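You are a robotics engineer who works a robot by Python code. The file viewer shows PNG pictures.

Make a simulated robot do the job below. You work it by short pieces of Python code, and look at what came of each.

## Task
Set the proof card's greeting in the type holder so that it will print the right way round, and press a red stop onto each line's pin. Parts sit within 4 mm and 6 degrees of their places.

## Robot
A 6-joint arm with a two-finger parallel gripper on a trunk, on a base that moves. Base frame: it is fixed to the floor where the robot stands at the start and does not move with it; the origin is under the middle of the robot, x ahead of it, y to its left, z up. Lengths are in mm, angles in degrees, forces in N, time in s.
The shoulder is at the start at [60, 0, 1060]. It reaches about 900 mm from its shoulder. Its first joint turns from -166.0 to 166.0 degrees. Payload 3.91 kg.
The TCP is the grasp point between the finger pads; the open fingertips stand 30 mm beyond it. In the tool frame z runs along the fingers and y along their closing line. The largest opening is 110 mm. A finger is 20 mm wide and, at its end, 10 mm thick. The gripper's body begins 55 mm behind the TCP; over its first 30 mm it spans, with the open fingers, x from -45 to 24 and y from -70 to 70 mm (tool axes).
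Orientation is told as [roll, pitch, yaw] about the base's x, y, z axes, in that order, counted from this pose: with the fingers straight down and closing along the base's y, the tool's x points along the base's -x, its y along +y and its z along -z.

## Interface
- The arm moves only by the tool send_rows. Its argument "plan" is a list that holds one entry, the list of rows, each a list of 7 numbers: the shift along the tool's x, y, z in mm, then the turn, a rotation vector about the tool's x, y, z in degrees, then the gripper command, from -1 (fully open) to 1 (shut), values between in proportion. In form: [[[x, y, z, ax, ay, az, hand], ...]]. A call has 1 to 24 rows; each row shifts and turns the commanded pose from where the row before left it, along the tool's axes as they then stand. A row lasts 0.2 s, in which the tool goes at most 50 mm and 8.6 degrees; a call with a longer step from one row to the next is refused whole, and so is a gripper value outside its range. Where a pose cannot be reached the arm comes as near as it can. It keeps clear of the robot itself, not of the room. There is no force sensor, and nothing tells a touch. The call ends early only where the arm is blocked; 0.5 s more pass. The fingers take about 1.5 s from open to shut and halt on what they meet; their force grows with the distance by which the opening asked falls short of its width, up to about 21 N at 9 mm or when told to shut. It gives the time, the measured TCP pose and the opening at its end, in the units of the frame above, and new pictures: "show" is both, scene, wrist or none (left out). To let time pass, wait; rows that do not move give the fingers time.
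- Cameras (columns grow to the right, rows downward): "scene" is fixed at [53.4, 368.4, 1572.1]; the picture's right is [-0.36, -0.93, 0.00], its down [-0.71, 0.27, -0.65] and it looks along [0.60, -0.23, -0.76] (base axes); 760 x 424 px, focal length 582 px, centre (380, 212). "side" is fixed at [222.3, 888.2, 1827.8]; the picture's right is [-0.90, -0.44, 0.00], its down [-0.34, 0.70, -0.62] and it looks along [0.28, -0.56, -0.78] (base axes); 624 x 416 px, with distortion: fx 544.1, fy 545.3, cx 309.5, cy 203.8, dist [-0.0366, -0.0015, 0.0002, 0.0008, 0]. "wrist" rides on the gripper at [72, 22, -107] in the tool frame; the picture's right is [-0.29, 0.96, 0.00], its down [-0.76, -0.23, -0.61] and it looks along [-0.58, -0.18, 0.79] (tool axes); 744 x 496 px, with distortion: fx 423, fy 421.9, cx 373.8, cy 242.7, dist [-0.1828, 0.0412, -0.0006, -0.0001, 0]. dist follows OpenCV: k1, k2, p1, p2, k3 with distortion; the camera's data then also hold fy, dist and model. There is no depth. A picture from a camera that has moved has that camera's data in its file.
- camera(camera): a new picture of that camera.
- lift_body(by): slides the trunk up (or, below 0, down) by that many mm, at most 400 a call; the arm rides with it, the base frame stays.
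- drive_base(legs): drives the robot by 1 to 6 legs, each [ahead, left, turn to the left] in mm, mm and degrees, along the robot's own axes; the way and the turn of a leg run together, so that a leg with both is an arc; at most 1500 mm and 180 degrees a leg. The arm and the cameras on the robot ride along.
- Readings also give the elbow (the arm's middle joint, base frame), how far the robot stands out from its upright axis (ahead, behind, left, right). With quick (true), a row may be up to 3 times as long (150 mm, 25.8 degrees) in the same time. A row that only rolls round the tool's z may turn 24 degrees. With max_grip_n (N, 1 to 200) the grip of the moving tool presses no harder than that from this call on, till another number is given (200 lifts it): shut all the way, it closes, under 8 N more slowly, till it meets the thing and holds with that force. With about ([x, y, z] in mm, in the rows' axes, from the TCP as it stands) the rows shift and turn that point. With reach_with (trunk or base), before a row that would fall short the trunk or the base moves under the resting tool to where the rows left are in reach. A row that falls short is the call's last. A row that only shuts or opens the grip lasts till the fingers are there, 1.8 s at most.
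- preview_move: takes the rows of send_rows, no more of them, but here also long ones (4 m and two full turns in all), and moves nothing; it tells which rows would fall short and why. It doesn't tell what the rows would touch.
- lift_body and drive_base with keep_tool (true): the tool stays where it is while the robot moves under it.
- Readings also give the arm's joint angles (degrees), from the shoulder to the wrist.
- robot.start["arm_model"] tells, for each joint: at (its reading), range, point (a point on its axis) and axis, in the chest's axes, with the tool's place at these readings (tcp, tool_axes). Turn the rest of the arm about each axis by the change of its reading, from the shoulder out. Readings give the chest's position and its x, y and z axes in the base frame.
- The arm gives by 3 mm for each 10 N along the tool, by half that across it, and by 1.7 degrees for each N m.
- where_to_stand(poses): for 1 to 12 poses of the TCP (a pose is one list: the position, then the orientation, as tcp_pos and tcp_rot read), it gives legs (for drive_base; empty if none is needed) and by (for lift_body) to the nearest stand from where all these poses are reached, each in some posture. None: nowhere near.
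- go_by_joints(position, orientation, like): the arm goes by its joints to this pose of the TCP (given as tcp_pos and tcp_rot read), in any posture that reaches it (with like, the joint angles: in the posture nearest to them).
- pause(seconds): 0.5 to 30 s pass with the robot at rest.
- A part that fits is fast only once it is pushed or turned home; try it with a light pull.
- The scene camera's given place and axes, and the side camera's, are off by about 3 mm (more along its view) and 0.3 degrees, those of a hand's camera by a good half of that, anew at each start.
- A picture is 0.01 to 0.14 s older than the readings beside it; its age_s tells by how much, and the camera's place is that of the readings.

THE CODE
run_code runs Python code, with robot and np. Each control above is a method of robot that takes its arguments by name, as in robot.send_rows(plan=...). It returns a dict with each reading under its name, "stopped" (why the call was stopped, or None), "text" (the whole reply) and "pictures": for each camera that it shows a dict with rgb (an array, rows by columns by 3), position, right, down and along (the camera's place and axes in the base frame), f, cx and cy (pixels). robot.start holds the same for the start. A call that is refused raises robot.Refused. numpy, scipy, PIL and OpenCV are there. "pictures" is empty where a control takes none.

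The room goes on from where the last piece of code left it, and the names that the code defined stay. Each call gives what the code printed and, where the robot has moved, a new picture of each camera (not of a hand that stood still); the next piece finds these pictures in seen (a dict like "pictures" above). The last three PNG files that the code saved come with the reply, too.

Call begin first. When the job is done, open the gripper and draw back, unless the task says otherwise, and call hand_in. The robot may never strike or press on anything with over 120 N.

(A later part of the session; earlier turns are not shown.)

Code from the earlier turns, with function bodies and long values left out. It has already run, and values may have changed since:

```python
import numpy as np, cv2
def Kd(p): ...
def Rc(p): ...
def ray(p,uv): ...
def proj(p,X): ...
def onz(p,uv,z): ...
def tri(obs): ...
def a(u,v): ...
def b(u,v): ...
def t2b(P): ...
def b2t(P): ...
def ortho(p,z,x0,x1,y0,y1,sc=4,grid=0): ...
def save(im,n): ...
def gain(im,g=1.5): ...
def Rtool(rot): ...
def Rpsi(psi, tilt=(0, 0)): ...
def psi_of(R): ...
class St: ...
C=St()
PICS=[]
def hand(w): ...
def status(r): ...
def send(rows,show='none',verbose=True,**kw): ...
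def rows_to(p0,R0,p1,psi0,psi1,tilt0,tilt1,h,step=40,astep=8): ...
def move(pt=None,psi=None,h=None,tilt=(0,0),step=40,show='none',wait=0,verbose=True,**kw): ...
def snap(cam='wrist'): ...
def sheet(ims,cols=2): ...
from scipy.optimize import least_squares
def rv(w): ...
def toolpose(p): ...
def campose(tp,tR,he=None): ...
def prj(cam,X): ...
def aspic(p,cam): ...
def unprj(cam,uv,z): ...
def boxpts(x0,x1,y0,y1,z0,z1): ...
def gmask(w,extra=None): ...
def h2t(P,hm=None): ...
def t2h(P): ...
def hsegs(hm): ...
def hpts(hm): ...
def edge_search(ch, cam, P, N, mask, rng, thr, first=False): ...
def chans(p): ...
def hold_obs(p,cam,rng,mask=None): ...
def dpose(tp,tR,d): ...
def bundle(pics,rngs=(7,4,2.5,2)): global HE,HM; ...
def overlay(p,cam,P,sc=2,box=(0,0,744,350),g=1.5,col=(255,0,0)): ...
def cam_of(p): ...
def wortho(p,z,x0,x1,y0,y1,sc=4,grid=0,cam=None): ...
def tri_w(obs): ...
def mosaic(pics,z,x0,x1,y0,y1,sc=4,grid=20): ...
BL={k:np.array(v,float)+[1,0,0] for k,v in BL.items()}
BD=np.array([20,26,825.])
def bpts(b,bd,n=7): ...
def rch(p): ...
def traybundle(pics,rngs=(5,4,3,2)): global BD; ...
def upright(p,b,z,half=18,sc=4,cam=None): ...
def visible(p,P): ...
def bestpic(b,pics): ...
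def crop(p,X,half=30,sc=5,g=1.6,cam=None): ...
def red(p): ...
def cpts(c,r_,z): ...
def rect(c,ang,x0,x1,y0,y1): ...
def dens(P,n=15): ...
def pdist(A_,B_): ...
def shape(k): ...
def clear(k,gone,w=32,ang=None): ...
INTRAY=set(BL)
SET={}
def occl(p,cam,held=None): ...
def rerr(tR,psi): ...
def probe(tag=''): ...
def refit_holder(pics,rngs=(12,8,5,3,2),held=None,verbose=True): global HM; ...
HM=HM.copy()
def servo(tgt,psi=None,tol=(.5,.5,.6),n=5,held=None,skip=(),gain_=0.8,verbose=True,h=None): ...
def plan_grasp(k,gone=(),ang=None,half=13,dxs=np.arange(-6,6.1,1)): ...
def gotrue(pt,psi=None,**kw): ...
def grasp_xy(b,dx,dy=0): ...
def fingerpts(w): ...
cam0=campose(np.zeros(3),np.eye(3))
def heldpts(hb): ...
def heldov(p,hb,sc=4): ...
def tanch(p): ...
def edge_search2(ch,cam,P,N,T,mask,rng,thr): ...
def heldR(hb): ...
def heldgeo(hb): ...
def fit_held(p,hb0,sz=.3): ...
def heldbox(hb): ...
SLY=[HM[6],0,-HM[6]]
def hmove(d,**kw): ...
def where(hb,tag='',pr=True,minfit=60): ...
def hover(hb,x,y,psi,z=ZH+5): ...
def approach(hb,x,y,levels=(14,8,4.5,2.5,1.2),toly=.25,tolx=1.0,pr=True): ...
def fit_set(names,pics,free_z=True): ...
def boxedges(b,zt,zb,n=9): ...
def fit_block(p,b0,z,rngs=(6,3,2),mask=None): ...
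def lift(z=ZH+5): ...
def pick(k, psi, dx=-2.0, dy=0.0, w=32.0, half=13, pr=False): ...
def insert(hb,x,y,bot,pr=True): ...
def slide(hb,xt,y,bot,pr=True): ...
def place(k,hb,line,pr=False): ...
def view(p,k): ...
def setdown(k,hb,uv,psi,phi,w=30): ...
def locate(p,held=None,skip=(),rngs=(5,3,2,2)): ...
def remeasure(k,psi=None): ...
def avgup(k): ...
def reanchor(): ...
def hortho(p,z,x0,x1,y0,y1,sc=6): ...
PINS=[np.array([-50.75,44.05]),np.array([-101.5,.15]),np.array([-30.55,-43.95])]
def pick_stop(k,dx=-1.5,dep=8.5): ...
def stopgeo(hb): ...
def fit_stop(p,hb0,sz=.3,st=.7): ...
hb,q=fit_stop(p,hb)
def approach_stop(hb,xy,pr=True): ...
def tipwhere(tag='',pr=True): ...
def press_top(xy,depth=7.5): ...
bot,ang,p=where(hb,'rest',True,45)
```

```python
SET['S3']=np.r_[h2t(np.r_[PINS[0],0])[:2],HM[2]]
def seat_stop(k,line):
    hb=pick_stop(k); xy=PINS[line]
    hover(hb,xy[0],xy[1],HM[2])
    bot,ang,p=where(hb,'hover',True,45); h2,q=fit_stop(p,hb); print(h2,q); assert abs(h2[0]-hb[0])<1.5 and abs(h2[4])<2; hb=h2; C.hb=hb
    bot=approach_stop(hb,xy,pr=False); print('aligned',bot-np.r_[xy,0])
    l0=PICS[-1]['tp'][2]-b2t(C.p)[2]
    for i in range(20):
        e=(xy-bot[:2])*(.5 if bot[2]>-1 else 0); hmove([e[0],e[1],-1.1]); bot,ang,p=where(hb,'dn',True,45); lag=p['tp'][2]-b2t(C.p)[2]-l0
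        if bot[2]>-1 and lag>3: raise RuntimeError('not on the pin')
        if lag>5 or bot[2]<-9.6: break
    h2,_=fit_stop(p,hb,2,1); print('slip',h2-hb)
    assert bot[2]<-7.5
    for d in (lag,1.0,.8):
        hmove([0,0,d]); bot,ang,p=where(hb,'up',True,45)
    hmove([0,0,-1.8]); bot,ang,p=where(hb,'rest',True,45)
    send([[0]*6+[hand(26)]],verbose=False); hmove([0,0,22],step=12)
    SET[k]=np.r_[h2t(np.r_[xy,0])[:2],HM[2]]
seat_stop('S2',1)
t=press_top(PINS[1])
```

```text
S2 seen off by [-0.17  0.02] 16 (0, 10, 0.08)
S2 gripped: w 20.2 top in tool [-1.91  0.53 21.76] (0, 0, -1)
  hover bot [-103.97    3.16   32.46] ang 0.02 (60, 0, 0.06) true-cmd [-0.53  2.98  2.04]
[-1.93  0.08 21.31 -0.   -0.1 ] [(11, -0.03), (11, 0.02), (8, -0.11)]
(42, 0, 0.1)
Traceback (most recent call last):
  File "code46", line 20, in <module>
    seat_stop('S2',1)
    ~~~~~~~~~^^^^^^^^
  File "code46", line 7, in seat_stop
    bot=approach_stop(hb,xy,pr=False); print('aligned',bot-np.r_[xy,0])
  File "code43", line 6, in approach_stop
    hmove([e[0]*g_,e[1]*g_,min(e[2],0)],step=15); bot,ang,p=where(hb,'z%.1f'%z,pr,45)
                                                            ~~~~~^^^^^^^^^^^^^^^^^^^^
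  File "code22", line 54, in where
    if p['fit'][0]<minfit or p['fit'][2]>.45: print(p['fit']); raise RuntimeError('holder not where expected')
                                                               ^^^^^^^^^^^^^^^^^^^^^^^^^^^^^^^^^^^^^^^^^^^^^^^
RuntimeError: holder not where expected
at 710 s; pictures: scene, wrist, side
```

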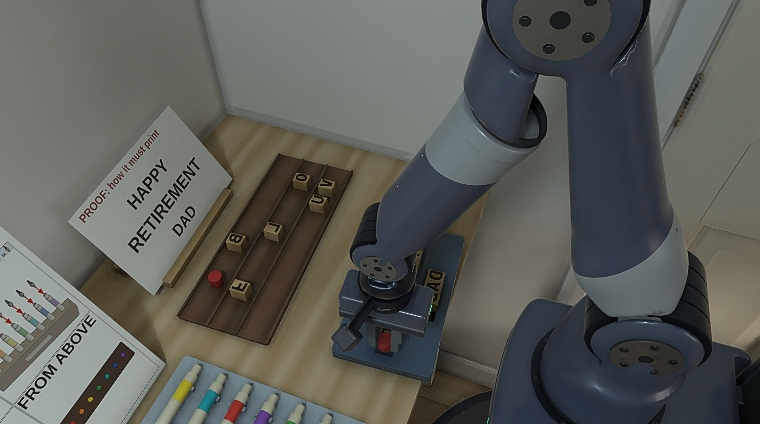

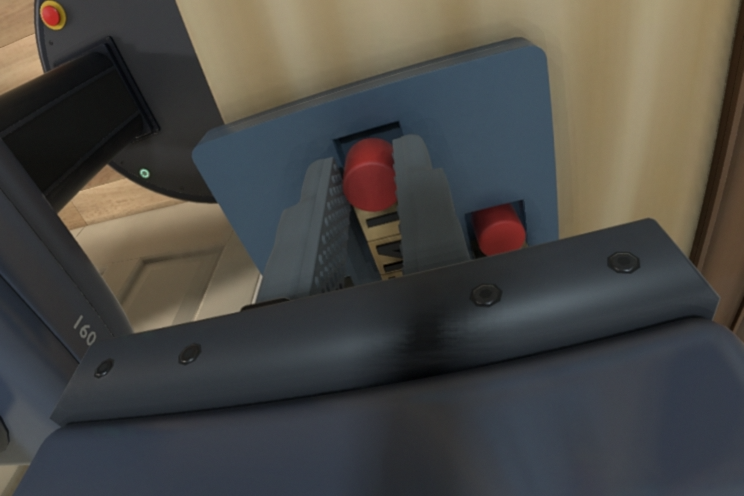

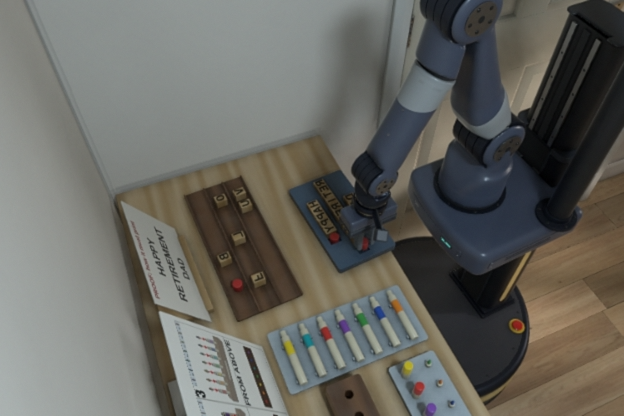

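```python
ys=np.linspace(-62,62,42)
def leftedge(x): return h2t(np.c_[np.full(len(ys),x),ys,0*ys]),np.tile(rv([0,0,HM[2]])@[1,0,0],(len(ys),1))
vals=[]
for p in PICS[-110:]:
    if 'fit' in p and p['fit'][0]>=58:
        cam=cam_of(p); ch=t2h(cam[0])
        if ch[0]<-140:
            P,N=leftedge(-HM[4]); i,e,n=edge_search(chans(p)[0],cam,P,N,gmask(p['w'],heldbox(C.hb)),3,2)
            if len(i)>10: X=t2h(unprj(cam,e,HM[3])); vals.append((ch[0],len(i),np.median(X[:,0]),np.std(X[:,0]),p['sd'][0]))
print(np.array(vals))
```

```text
[[-142.09   17.   -128.74    0.12    0.11]
 [-175.85   42.   -128.49    0.18    0.14]
 [-175.85   42.   -128.43    0.19    0.14]]
at 710 s; pictures: none, as the robot has not moved
```

```python
def locate(p,held=None,skip=(),rngs=(5,3,2,2)):
    b_=toolpose(p); d=np.zeros(6); tray=b_[0][1]>570; gm=gmask(p['w'],held)
    if tray:
        L=[bpts(BL[k],BD) for k in INTRAY if k not in skip]; PB=np.vstack([l[0] for l in L]); NB=np.vstack([l[1] for l in L])
    else: PH=hpts(HM)[0]
    for rng in rngs:
        cam=campose(*dpose(*b_,d))
        if tray:
            i,E,N=edge_search(rch(p),cam,PB,NB,gm,rng,8); k=((cam[0]-PB[i])*NB[i]).sum(1)>0; P,E,N=PB[i[k]],E[k],N[k]
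        else:
            i,E,N=hold_obs(p,cam,rng,occl(p,cam,held)); P=PH[i]
            if t2h(cam[0])[0]<-155:
                PL,NL=leftedge(-128.45); i,e,n=edge_search(chans(p)[0],cam,PL,NL,gm,rng,2); P,E,N=np.vstack([P,PL[i]]),np.vstack([E,e]),np.vstack([N,n])
        def f(d):
            r_=((prj(campose(*dpose(*b_,d)),P)-E)*N).sum(1)/(.3*rng)
            return np.r_[np.sign(r_)*np.sqrt(np.log1p(r_**2*2)/2),d/np.array([.6,.6,.6,.07,.07,.07])]
        sol=least_squares(f,d); d=sol.x
    p['d']=d; r_=((prj(campose(*dpose(*b_,d)),P)-E)*N).sum(1)
    p['fit']=(0 if tray else len(P),len(P) if tray else 0,round(float(np.median(abs(r_))),2) if len(r_) else -1); p['sd']=np.sqrt(np.diag(np.linalg.inv(sol.jac.T@sol.jac)))[:3]
    p['tp'],p['tR']=dpose(*b_,d); return p['tp'],p['tR']
hb=C.hb; xy=PINS[1]
# check the pin's place in the hover picture
ph=PICS[-3]; locate(ph,heldbox(hb)); print(ph['fit'])
save(overlay(ph,cam_of(ph),cpts(h2t(np.r_[xy,0]),3,HM[3]+.75)[0][::3],sc=8,box=(320,95,430,175),g=1.3),'a.png')
def seat_rest(k,hb,xy):
    bot=approach_stop(hb,xy,pr=True); print('aligned',bot-np.r_[xy,0])
    l0=PICS[-1]['tp'][2]-b2t(C.p)[2]
    for i in range(20):
        e=(xy-bot[:2])*(.5 if bot[2]>-1 else 0); hmove([e[0],e[1],-1.1]); bot,ang,p=where(hb,'dn',True,45); lag=p['tp'][2]-b2t(C.p)[2]-l0
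        if bot[2]>-1 and lag>3: raise RuntimeError('not on the pin')
        if lag>5.3 or bot[2]<-9.6: break
    h2,_=fit_stop(p,hb,2,1); print('slip',h2-hb)
    assert bot[2]<-7.5
    for d in (lag,1.0,.8):
        hmove([0,0,d]); bot,ang,p=where(hb,'up',True,45)
    hmove([0,0,-1.8]); bot,ang,p=where(hb,'rest',True,45)
    send([[0]*6+[hand(26)]],verbose=False); hmove([0,0,22],step=12)
    SET[k]=np.r_[h2t(np.r_[xy,0])[:2],HM[2]]
seat_rest('S2',hb,xy)
t=press_top(PINS[1])
```

```text
(95, 0, 0.12)
  z20.0 bot [-103.64   -0.91    6.35] ang -0.05 (82, 0, 0.16) true-cmd [1.28 0.11 0.92]
  z15.5 bot [-100.76   -0.51    6.7 ] ang -0.08 (81, 0, 0.14) true-cmd [ 3.14 -0.26  1.27]
  x bot [-103.89    0.14    6.75] ang -0.03 (82, 0, 0.1) true-cmd [ 0.83 -0.03  1.31]
  x bot [-103.98   -0.02    7.05] ang -0.06 (83, 0, 0.16) true-cmd [-0.41 -0.26  1.61]
  x bot [-100.01   -0.7     6.59] ang -0.03 (83, 0, 0.08) true-cmd [ 2.27 -0.9   1.15]
  x bot [-103.8     0.57    7.22] ang 0.00 (82, 0, 0.16) true-cmd [-0.09 -0.15  1.78]
  z11.0 bot [-99.98   0.26   6.78] ang -0.01 (83, 0, 0.09) true-cmd [ 2.56 -0.05  1.35]
  z7.0 bot [-102.44   -0.29    6.77] ang -0.02 (83, 0, 0.19) true-cmd [ 1.16 -0.62  1.34]
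  z4.5 bot [-102.61   -0.35    5.35] ang -0.03 (83, 0, 0.18) true-cmd [ 0.38 -0.97  2.19]
  z3.2 bot [-101.61    0.49    3.01] ang -0.01 (81, 0, 0.17) true-cmd [ 0.59 -0.47  2.  ]
  fine bot [-101.01    0.76    2.44] ang -0.02 (82, 0, 0.13) true-cmd [1.1  0.01 1.43]
  fine bot [-101.01    0.61    2.78] ang -0.04 (84, 0, 0.16) true-cmd [1.37 0.2  1.77]
  fine bot [-101.14    0.13    3.12] ang -0.04 (83, 0, 0.15) true-cmd [1.52 0.04 2.11]
  fine bot [-101.27   -0.39    2.85] ang -0.04 (82, 0, 0.19) true-cmd [ 1.61 -0.48  1.84]
  fine bot [-101.23   -0.33    2.79] ang -0.03 (82, 0, 0.14) true-cmd [ 1.78 -0.71  1.78]
  fine bot [-99.3    0.47   3.09] ang 0.05 (81, 0, 0.07) true-cmd [ 3.81 -0.12  2.08]
  fine bot [-102.74    0.3     2.61] ang -0.03 (81, 0, 0.16) true-cmd [ 1.56 -0.2   1.6 ]
  fine bot [-102.51    0.58    2.93] ang -0.04 (82, 0, 0.14) true-cmd [1.1  0.15 1.92]
  fine bot [-99.82   0.08   2.78] ang 0.01 (81, 0, 0.08) true-cmd [ 3.25 -0.01  1.76]
  fine bot [-103.16   -0.06    2.91] ang -0.01 (82, 0, 0.15) true-cmd [ 0.86 -0.29  1.9 ]
  fine bot [-100.12    0.51    2.59] ang -0.02 (81, 0, 0.09) true-cmd [2.94 0.23 1.58]
  fine bot [-102.22    0.15    2.25] ang -0.05 (82, 0, 0.13) true-cmd [1.62 0.03 1.24]
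  fine bot [-102.25    0.15    2.27] ang -0.05 (81, 0, 0.14) true-cmd [1.19 0.01 0.8 ]
  fine bot [-99.14   0.1    2.67] ang -0.01 (81, 0, 0.1) true-cmd [3.87 0.04 0.76]
aligned [ 2.36 -0.05  2.67]
  dn bot [-102.48   -0.97    2.6 ] ang -0.07 (82, 0, 0.18) true-cmd [ 1.78 -1.09  1.8 ]
  dn bot [-102.39   -0.97    1.81] ang -0.05 (82, 0, 0.15) true-cmd [ 1.3  -1.75  2.1 ]
  dn bot [-102.06   -0.16    1.22] ang -0.01 (82, 0, 0.17) true-cmd [ 1.16 -1.52  2.61]
  dn bot [-101.97   -0.11   -0.37] ang -0.07 (81, 0, 0.14) true-cmd [ 1.   -1.52  2.12]
  dn bot [-101.99   -0.04   -0.93] ang -0.07 (81, 0, 0.16) true-cmd [ 0.82 -1.51  2.67]
  dn bot [-101.84    0.01   -2.21] ang -0.08 (81, 0, 0.16) true-cmd [ 0.79 -1.35  2.49]
  dn bot [-101.85   -0.06   -2.88] ang -0.08 (80, 0, 0.13) true-cmd [ 0.79 -1.42  2.92]
  dn bot [-101.87   -0.06   -3.1 ] ang -0.08 (80, 0, 0.14) true-cmd [ 0.76 -1.42  3.8 ]
  dn bot [-101.86   -0.08   -3.64] ang -0.03 (80, 0, 0.13) true-cmd [ 0.8  -1.44  4.36]
  dn bot [-101.83   -0.21   -3.9 ] ang -0.10 (80, 0, 0.15) true-cmd [ 0.68 -1.76  5.19]
  dn bot [-101.86   -0.02   -4.76] ang -0.11 (80, 0, 0.2) true-cmd [ 0.79 -1.47  5.44]
  dn bot [-101.84   -0.07   -5.07] ang -0.12 (80, 0, 0.15) true-cmd [ 0.76 -1.45  6.23]
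slip [-0.75 -0.28  1.19 -0.   -0.62]
Traceback (most recent call last):
  File "code48", line 40, in <module>
    seat_rest('S2',hb,xy)
    ~~~~~~~~~^^^^^^^^^^^^
  File "code48", line 34, in seat_rest
    assert bot[2]<-7.5
           ^^^^^^^^^^^
AssertionError
at 727 s; pictures: scene, wrist, side, a.png
```

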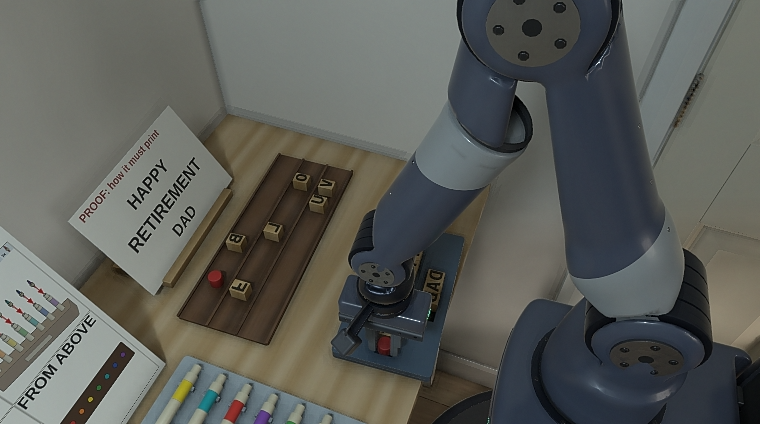

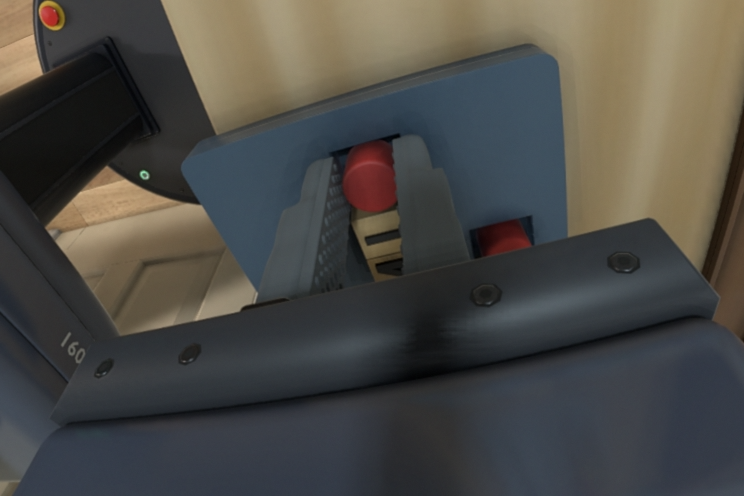

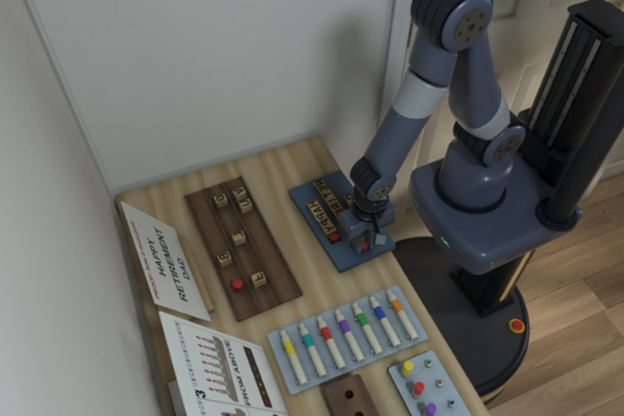

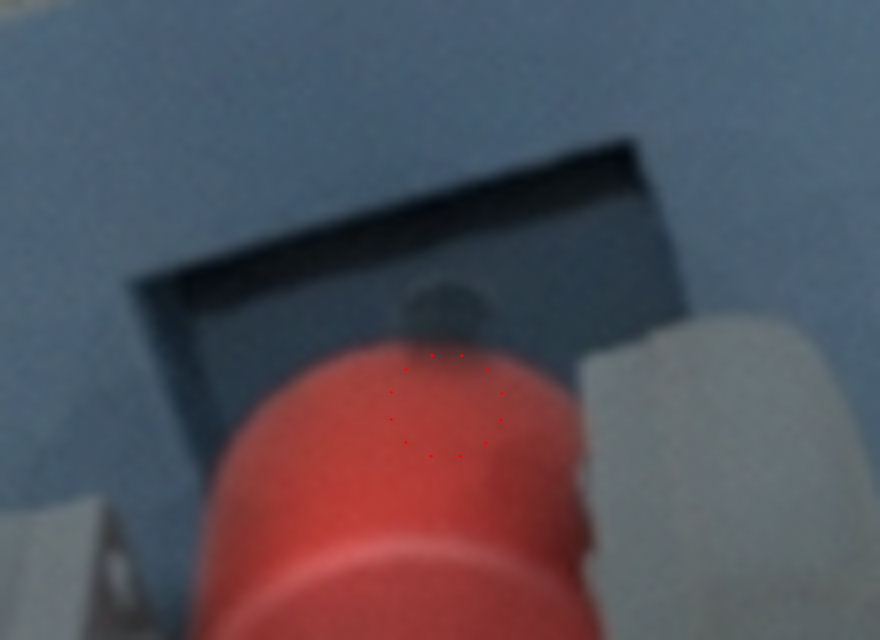

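```python
def press_top(xy,depth=8.5,levels=(20,17.5)):
    tgt=np.array([xy[0]-2.,xy[1]]); t=tipwhere(pr=False)
    hmove(np.r_[tgt,26]-t,h=hand(1),wait=5,step=15); t=tipwhere(pr=False)
    for z in levels:
        hmove((np.r_[tgt,z]-t)*[.6,.8,1]); t=tipwhere('above')
    l0=C.lag
    for i in range(16):
        hmove([0,0,-1.8]); t=tipwhere('press')
        if C.lag-l0>depth and t[2]<11.6: break
        if C.lag-l0>15: break
    hmove([0,0,C.lag-l0+1]); hmove([0,0,20],step=20); return t
hmove([0,-.0,4.6]); bot,ang,p=where(hb,'rest',True,45)
send([[0]*6+[hand(26)]],verbose=False); hmove([0,0,22],step=12)
SET['S2']=np.r_[h2t(np.r_[xy,0])[:2],HM[2]]
t=press_top(PINS[1])
```

```text
rest bot [-99.04  -0.06  -5.44] ang -0.03 (79, 0, 0.09) true-cmd [ 3.47 -1.45  1.25]
  above tip [-104.59    0.79   20.41] (92, 0, 0.11) true-cmd [ 0.49 -0.64  2.62]
  above tip [-104.27    0.63   17.61] (91, 0, 0.12) true-cmd [ 0.15 -0.26  2.73]
  press tip [-104.53    1.17   14.89] (90, 0, 0.13) true-cmd [-0.14  0.23  1.81]
  press tip [-101.64    1.2    14.79] (89, 0, 0.08) true-cmd [2.71 0.36 3.51]
  press tip [-104.18    1.19   14.7 ] (90, 0, 0.15) true-cmd [0.18 0.21 5.22]
  press tip [-104.19    1.15   12.7 ] (90, 0, 0.1) true-cmd [0.13 0.17 5.02]
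  press tip [-104.21    1.18   11.53] (89, 0, 0.15) true-cmd [0.11 0.2  5.65]
  press tip [-104.05    1.13   10.82] (89, 0, 0.14) true-cmd [0.36 0.1  6.74]
  press tip [-104.03    1.16   10.76] (89, 0, 0.13) true-cmd [0.38 0.15 8.48]
  press tip [-104.02    1.09   10.82] (88, 0, 0.13) true-cmd [ 0.42  0.04 10.33]
  press tip [-104.      1.18   10.71] (88, 0, 0.13) true-cmd [ 0.44  0.13 12.03]
at 736 s; pictures: scene, wrist, side
```

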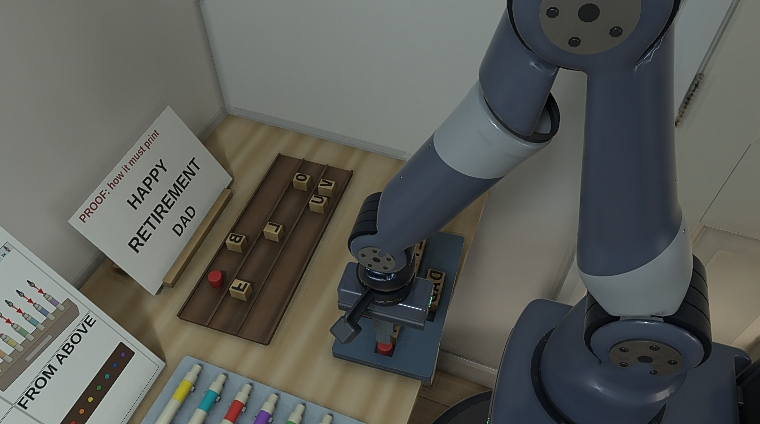

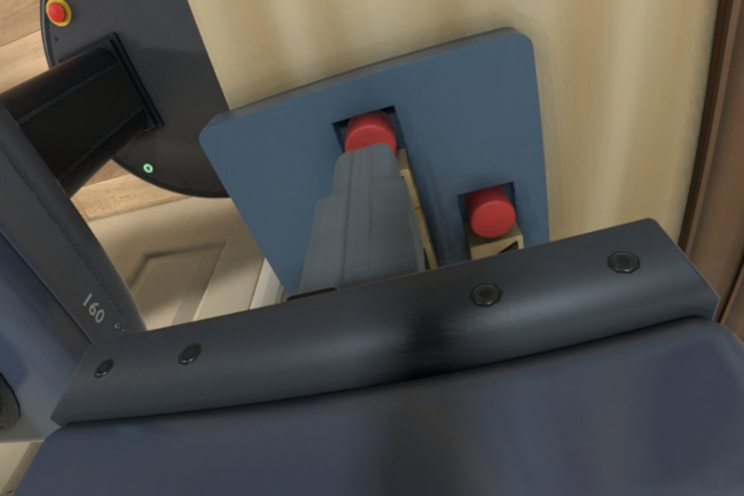

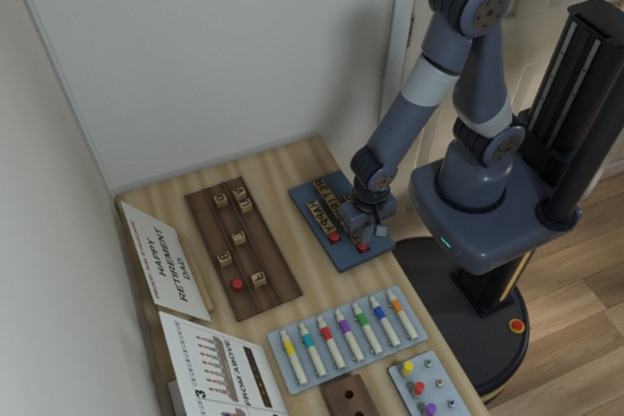

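```python
reanchor()
hb=pick_stop('S1'); xy=PINS[2]
hover(hb,xy[0]-.8,xy[1],HM[2])
bot,ang,p=where(hb,'hover',True,45); h2,q=fit_stop(p,hb); print(h2,q,p['sd']); hb=h2
hmove([xy[0]-.8-bot[0],xy[1]-bot[1],16-bot[2]],step=12); bot,ang,p=where(hb,'16',True,45); print(p['sd'])
cam=cam_of(p); i,E,N=hold_obs(p,cam,2,occl(p,cam,heldbox(hb)))
save(overlay(p,cam,hpts(HM)[0][i],sc=2,box=(150,0,744,300),g=1.3),'a.png')
```

```text
reanchor [-0.57 -0.3   5.65]
S1 seen off by [-0.03 -0.  ] 17 (0, 7, 0.04)
S1 gripped: w 20.3 top in tool [-0.87 -0.26 20.59] (0, 9, 0.08)
  hover bot [-32.52 -43.68  25.25] ang -0.12 (67, 0, 0.09) true-cmd [ 0.9   0.47 -6.34]
[-0.83  0.08 20.17 -0.   -0.13] [(11, -0.06), (11, 0.07), (8, -0.09)] [0.13 0.12 0.13]
  16 bot [-30.98 -43.35  18.38] ang -0.16 (65, 0, 0.09) true-cmd [ 1.22  1.16 -3.88]
[0.13 0.11 0.13]
at 750 s; pictures: scene, wrist, side, a.png
```

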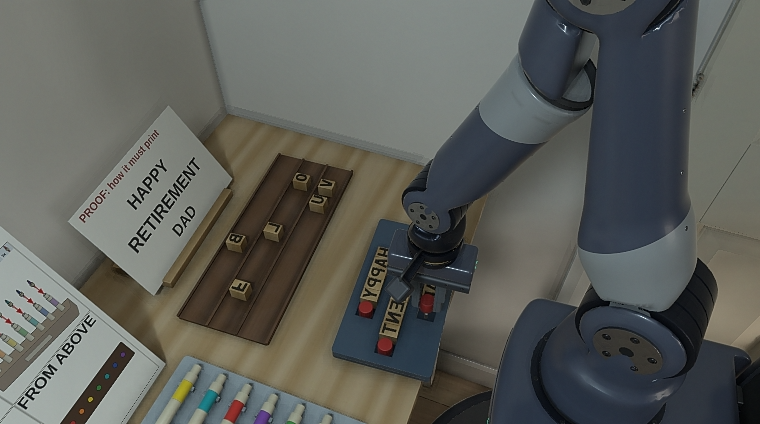

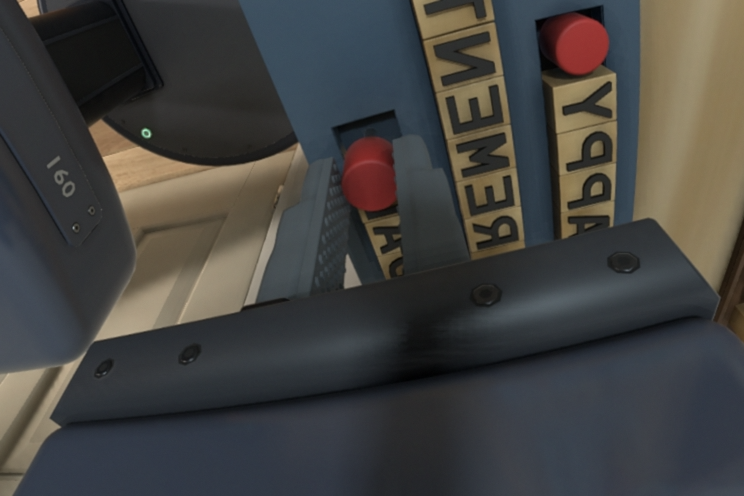

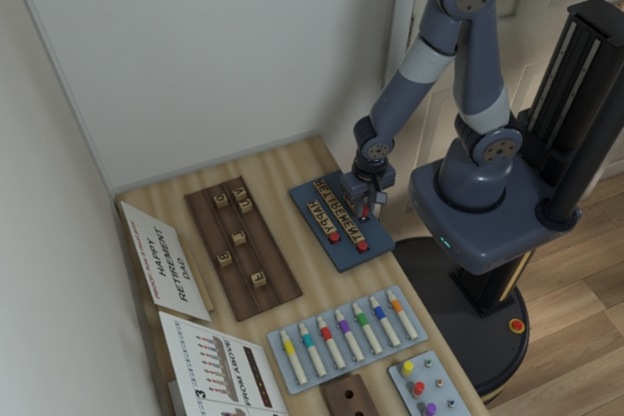

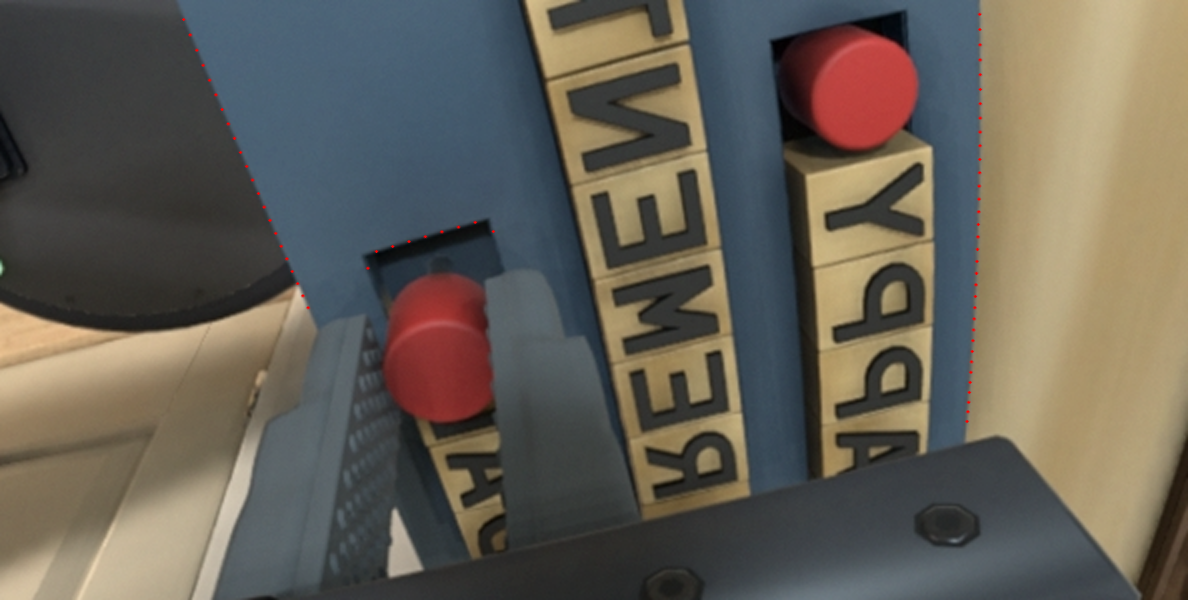

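```python
C.p=C.p+np.array([0,0,-4.5])
PE=[]
for line,x0 in((1,-88.1),(0,-38.2)):
    for j in range(1,6 if line else 4):
        for y in np.linspace(-10,10,7): PE.append([x0+20*j+.3,SLY[line]+y,11.4])
PE=h2t(np.array(PE)); NE=np.tile(rv([0,0,HM[2]])@[1,0,0],(len(PE),1))
i,e,n=edge_search(rch(p),cam,PE,NE,gmask(p['w'],heldbox(hb)),2,4); X=unprj(cam,e,HM[3]+11.4); off=((X-PE[i])*NE[i]).sum(1)
grp=i//7; keep=np.array([abs(o_-np.median(off[grp==g_]))<.2 for o_,g_ in zip(off,grp)]); print([(int(g_),round(float(np.median(off[grp==g_])),2),int((keep&(grp==g_)).sum())) for g_ in np.unique(grp)])
PE,NE=X[keep],NE[i][keep]
def locate(p,held=None,skip=(),rngs=(4,3,2,2)):
    b_=toolpose(p); d=np.zeros(6); gm=gmask(p['w'],held); PH=hpts(HM)[0]
    for rng in rngs:
        cam=campose(*dpose(*b_,d)); i,E,N=hold_obs(p,cam,rng,occl(p,cam,held)); P=PH[i]
        if rng<3 or len(i)<62:
            i,e,n=edge_search(rch(p),cam,PE,NE,gm,min(rng,2.5),4); P,E,N=np.vstack([P,PE[i]]),np.vstack([E,e]),np.vstack([N,n]); p['ne']=len(i)
        def f(d):
            r_=((prj(campose(*dpose(*b_,d)),P)-E)*N).sum(1)/(.3*rng)
            return np.r_[np.sign(r_)*np.sqrt(np.log1p(r_**2*2)/2),d/np.array([.6,.6,.6,.07,.07,.07])]
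        sol=least_squares(f,d); d=sol.x
    p['d']=d; r_=((prj(campose(*dpose(*b_,d)),P)-E)*N).sum(1)
    p['fit']=(len(P),p['ne'],round(float(np.median(abs(r_))),2)); p['sd']=np.sqrt(np.diag(np.linalg.inv(sol.jac.T@sol.jac)))[:3]
    p['tp'],p['tR']=dpose(*b_,d); return p['tp'],p['tR']
bot=approach_stop(hb,xy,pr=True); print('aligned',bot-np.r_[xy,0])
assert np.hypot(*(bot[:2]-xy))<.6
l0=PICS[-1]['tp'][2]-b2t(C.p)[2]
for i in range(20):
    e=(xy-bot[:2])*(.5 if bot[2]>-1 else 0); hmove([e[0],e[1],-1.1]); bot,ang,p=where(hb,'dn',True,45); lag=p['tp'][2]-b2t(C.p)[2]-l0
    if bot[2]>-1 and lag>3.3: raise RuntimeError('not on the pin')
    if lag>4.5 or bot[2]<-8.5: break
print('slip',fit_stop(p,hb,2,1)[0]-hb,lag)
```

```text
[(0, 0.24, 7), (1, 0.28, 7), (2, 0.23, 5), (4, -0.92, 4), (5, 0.02, 7), (6, 0.25, 1), (7, -1.06, 6)]
  z20.0 bot [-30.82 -43.2   18.14] ang -0.16 (102, 37, 0.1) true-cmd [1.49 1.9  0.39]
  z15.5 bot [-31.49 -45.14  15.8 ] ang -0.15 (100, 37, 0.1) true-cmd [1.13 0.47 0.69]
  z11.0 bot [-31.54 -43.98  12.31] ang -0.12 (97, 37, 0.08) true-cmd [0.82 0.8  1.99]
  z7.0 bot [-28.56 -44.39   7.22] ang -0.13 (67, 14, 0.11) true-cmd [3.16 0.47 2.21]
  z4.5 bot [-31.24 -43.92   4.92] ang -0.08 (83, 31, 0.08) true-cmd [1.83 0.6  2.63]
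  z3.2 bot [-31.81 -44.12   3.33] ang -0.12 (83, 31, 0.1) true-cmd [0.81 0.37 2.76]
  fine bot [-30.94 -44.15   1.83] ang -0.14 (84, 31, 0.12) true-cmd [1.06 0.24 1.26]
  fine bot [-30.62 -44.07   1.34] ang -0.13 (83, 31, 0.07) true-cmd [1.1  0.22 0.07]
aligned [-0.07 -0.12  1.34]
  dn bot [-30.73 -44.05   0.8 ] ang -0.15 (83, 31, 0.09) true-cmd [0.93 0.2  0.63]
  dn bot [-29.03 -44.04   0.7 ] ang -0.17 (65, 14, 0.15) true-cmd [2.52 0.25 1.63]
  dn bot [-30.73 -44.11  -0.13] ang -0.15 (83, 31, 0.09) true-cmd [ 1.58 -0.01  1.9 ]
  dn bot [-30.86 -44.04  -0.87] ang -0.15 (83, 31, 0.1) true-cmd [ 1.34 -0.03  2.25]
  dn bot [-30.82 -44.08  -2.11] ang -0.13 (78, 27, 0.1) true-cmd [ 1.3  -0.09  2.12]
  dn bot [-30.88 -44.11  -2.83] ang -0.21 (78, 27, 0.08) true-cmd [ 1.1  -0.13  2.49]
  dn bot [-30.8  -44.15  -3.63] ang -0.15 (78, 27, 0.09) true-cmd [ 1.19 -0.28  2.79]
  dn bot [-30.89 -44.08  -4.76] ang -0.17 (78, 27, 0.13) true-cmd [ 1.23 -0.08  2.77]
  dn bot [-30.88 -44.09  -4.83] ang -0.17 (78, 27, 0.12) true-cmd [ 1.24 -0.09  3.8 ]
  dn bot [-30.83 -44.03  -6.1 ] ang -0.13 (77, 27, 0.1) true-cmd [1.28 0.01 3.63]
  dn bot [-30.74 -44.05  -7.37] ang -0.14 (77, 27, 0.05) true-cmd [ 1.25 -0.05  3.45]
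  dn bot [-30.74 -44.06  -8.25] ang -0.09 (77, 27, 0.1) true-cmd [ 1.37 -0.17  3.68]
  dn bot [-30.78 -44.02  -8.41] ang -0.12 (77, 27, 0.1) true-cmd [ 1.33 -0.05  4.61]
slip [-0.18 -0.09  0.51 -0.   -0.05] 4.546558678316842
at 760 s; pictures: scene, wrist, side
```

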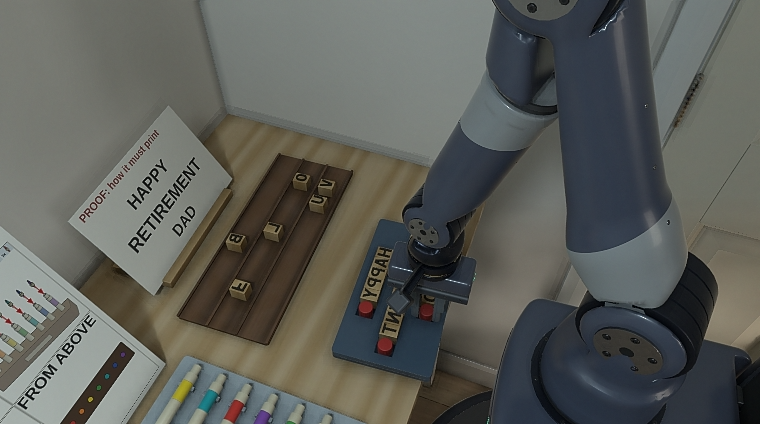

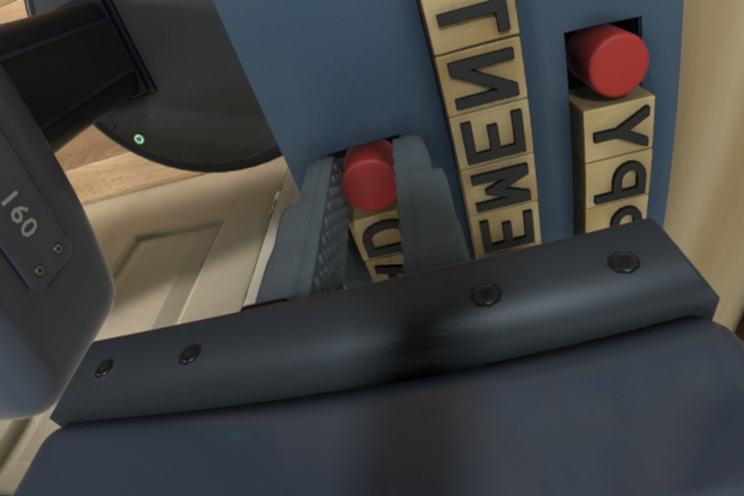

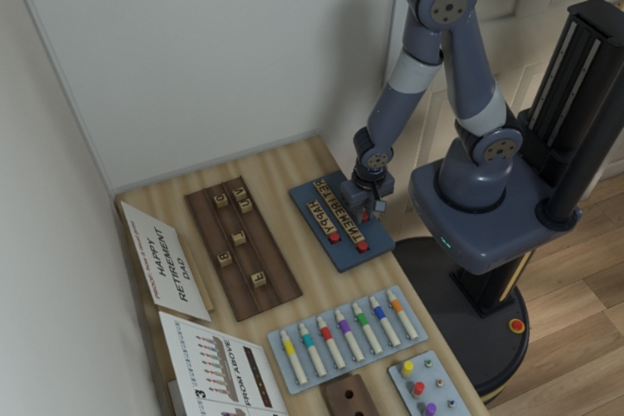

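```python
for d in (4.2,1.0,.8):
    hmove([0,0,d]); bot,ang,p=where(hb,'up',True,45)
hmove([0,0,-1.8]); bot,ang,p=where(hb,'rest',True,45)
send([[0]*6+[hand(26)]],verbose=False); hmove([0,0,22],step=12)
SET['S1']=np.r_[h2t(np.r_[xy,0])[:2],HM[2]]
t=press_top(PINS[2],levels=(19,15.5))
```

```text
up bot [-30.75 -44.03  -9.17] ang -0.12 (77, 27, 0.1) true-cmd [ 1.41 -0.03 -0.34]
  up bot [-30.75 -44.05  -9.19] ang -0.12 (76, 27, 0.1) true-cmd [ 1.41 -0.04 -1.36]
  up bot [-30.75 -44.07  -9.01] ang -0.12 (77, 27, 0.1) true-cmd [ 1.41 -0.04 -1.99]
  rest bot [-30.76 -44.07  -8.68] ang -0.11 (77, 27, 0.1) true-cmd [ 1.4  -0.05  0.15]
  above tip [-31.28 -43.69  19.05] (93, 37, 0.08) true-cmd [2.47 0.25 0.12]
  above tip [-32.6  -43.43  16.11] (86, 31, 0.09) true-cmd [1.88 0.65 0.73]
  press tip [-32.37 -43.6   14.28] (86, 31, 0.07) true-cmd [2.12 0.52 0.69]
  press tip [-33.53 -44.59  12.52] (84, 31, 0.08) true-cmd [ 1.01 -0.5   0.73]
  press tip [-32.72 -44.15  11.75] (85, 31, 0.08) true-cmd [ 1.79 -0.11  1.77]
  press tip [-32.57 -44.33  11.3 ] (85, 31, 0.09) true-cmd [ 1.95 -0.32  3.12]
  press tip [-32.56 -44.35  11.01] (84, 31, 0.11) true-cmd [ 1.96 -0.37  4.62]
  press tip [-32.53 -44.32  10.67] (84, 31, 0.1) true-cmd [ 2.02 -0.35  6.09]
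  press tip [-32.54 -44.25  10.75] (84, 31, 0.1) true-cmd [ 2.   -0.25  7.97]
  press tip [-32.51 -44.33  10.54] (84, 31, 0.09) true-cmd [ 2.02 -0.36  9.56]
at 771 s; pictures: scene, wrist, side
```

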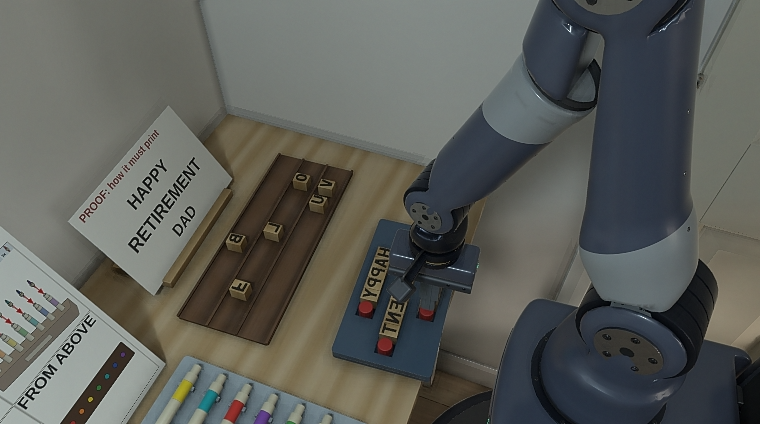

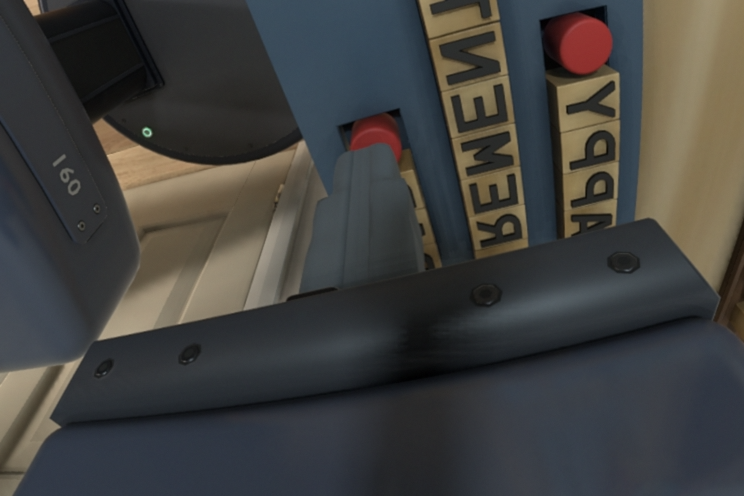

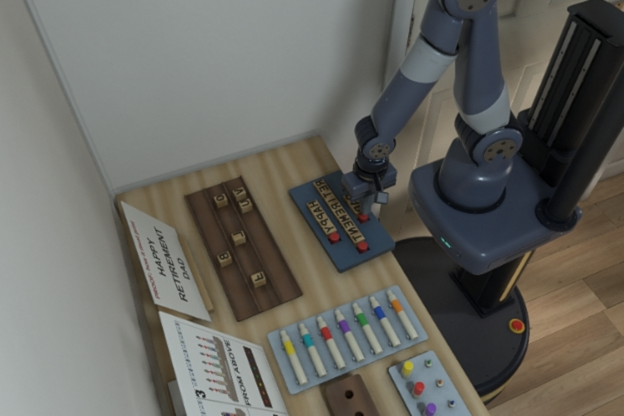

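```python
lift(905); F_=[]
for d,psi,z in (((130,-10),0,930),((70,-15),0,930),((10,-15),0,930),((-50,-15),0,930),((0,30),90,990)):
    q=h2t([d[0],d[1],0]); gotrue([q[0],q[1],z],HM[2]+psi,h=-1,wait=5,verbose=False); p=snap(); locate(p,rngs=(5,3,3)) if False else None; F_.append(p)
refit_holder(F_,rngs=(6,3,2))
sc=5; xs=-135+(np.arange(270*sc)+.5)/sc; out=None
for p in F_[:4]:
    o_=hortho(p,12,-135,135,-78,78,sc); q=dict(p);q['rgb']=np.dstack([gmask(p['w'])*255]*3); m=hortho(q,12,-135,135,-78,78,sc)[...,0]>200
    d=np.tile(abs(xs-t2h(cam_of(p)[0])[0]-20),(o_.shape[0],1)); d[~m]=1e6
    if out is None: out,best=o_,d
    else: k_=d<best; out[k_]=o_[k_]; best=np.minimum(best,d)
out=gain(out,1.35); save(np.vstack([out,out[:,::-1]]),'a.png')
# draw back
gotrue([330,430,1060],90,h=-1,wait=3)
gotrue([370,330,1090],90,h=-1,wait=3)
```

```text
holder [281.56 437.77   2.35 818.03] change [ 0.04  0.19 -0.11]
[-0.17  0.34  0.66  0.    0.01  0.02] 68 med 0.07 true-cmd [ 3.39 -1.86  1.73]
[ 0.36  0.35 -0.11 -0.   -0.03  0.  ] 95 med 0.09 true-cmd [3.39 0.58 1.36]
[ 0.28 -0.33 -0.01 -0.01 -0.03 -0.03] 92 med 0.08 true-cmd [5.54 0.73 3.26]
[ 0.01 -0.26 -0.26 -0.01 -0.01 -0.03] 74 med 0.10 true-cmd [ 3.38 -1.74  2.46]
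[-0.48 -0.1  -0.54 -0.01  0.02  0.01] 126 med 0.04 true-cmd [ 0.92  0.87 -0.29]
tcp [ 329.71  427.71 1058.  ] psi 90.0 | err [ 1.91 -2.09 -1.7 ] rot [-0.2 -0.   0. ] | w 110.0 q [28.5, 6.2, 0.0, 107.4, -0.2, 66.5, -27.4] 
tcp [ 371.61  330.52 1089.7 ] psi 90.0 | err [3.81 0.72 0.  ] rot [-0.1 -0.   0. ] | w 110.0 q [47.7, -5.1, 0.0, 111.7, -0.2, 73.5, -46.6]
at 784 s; pictures: scene, wrist, side, a.png
```

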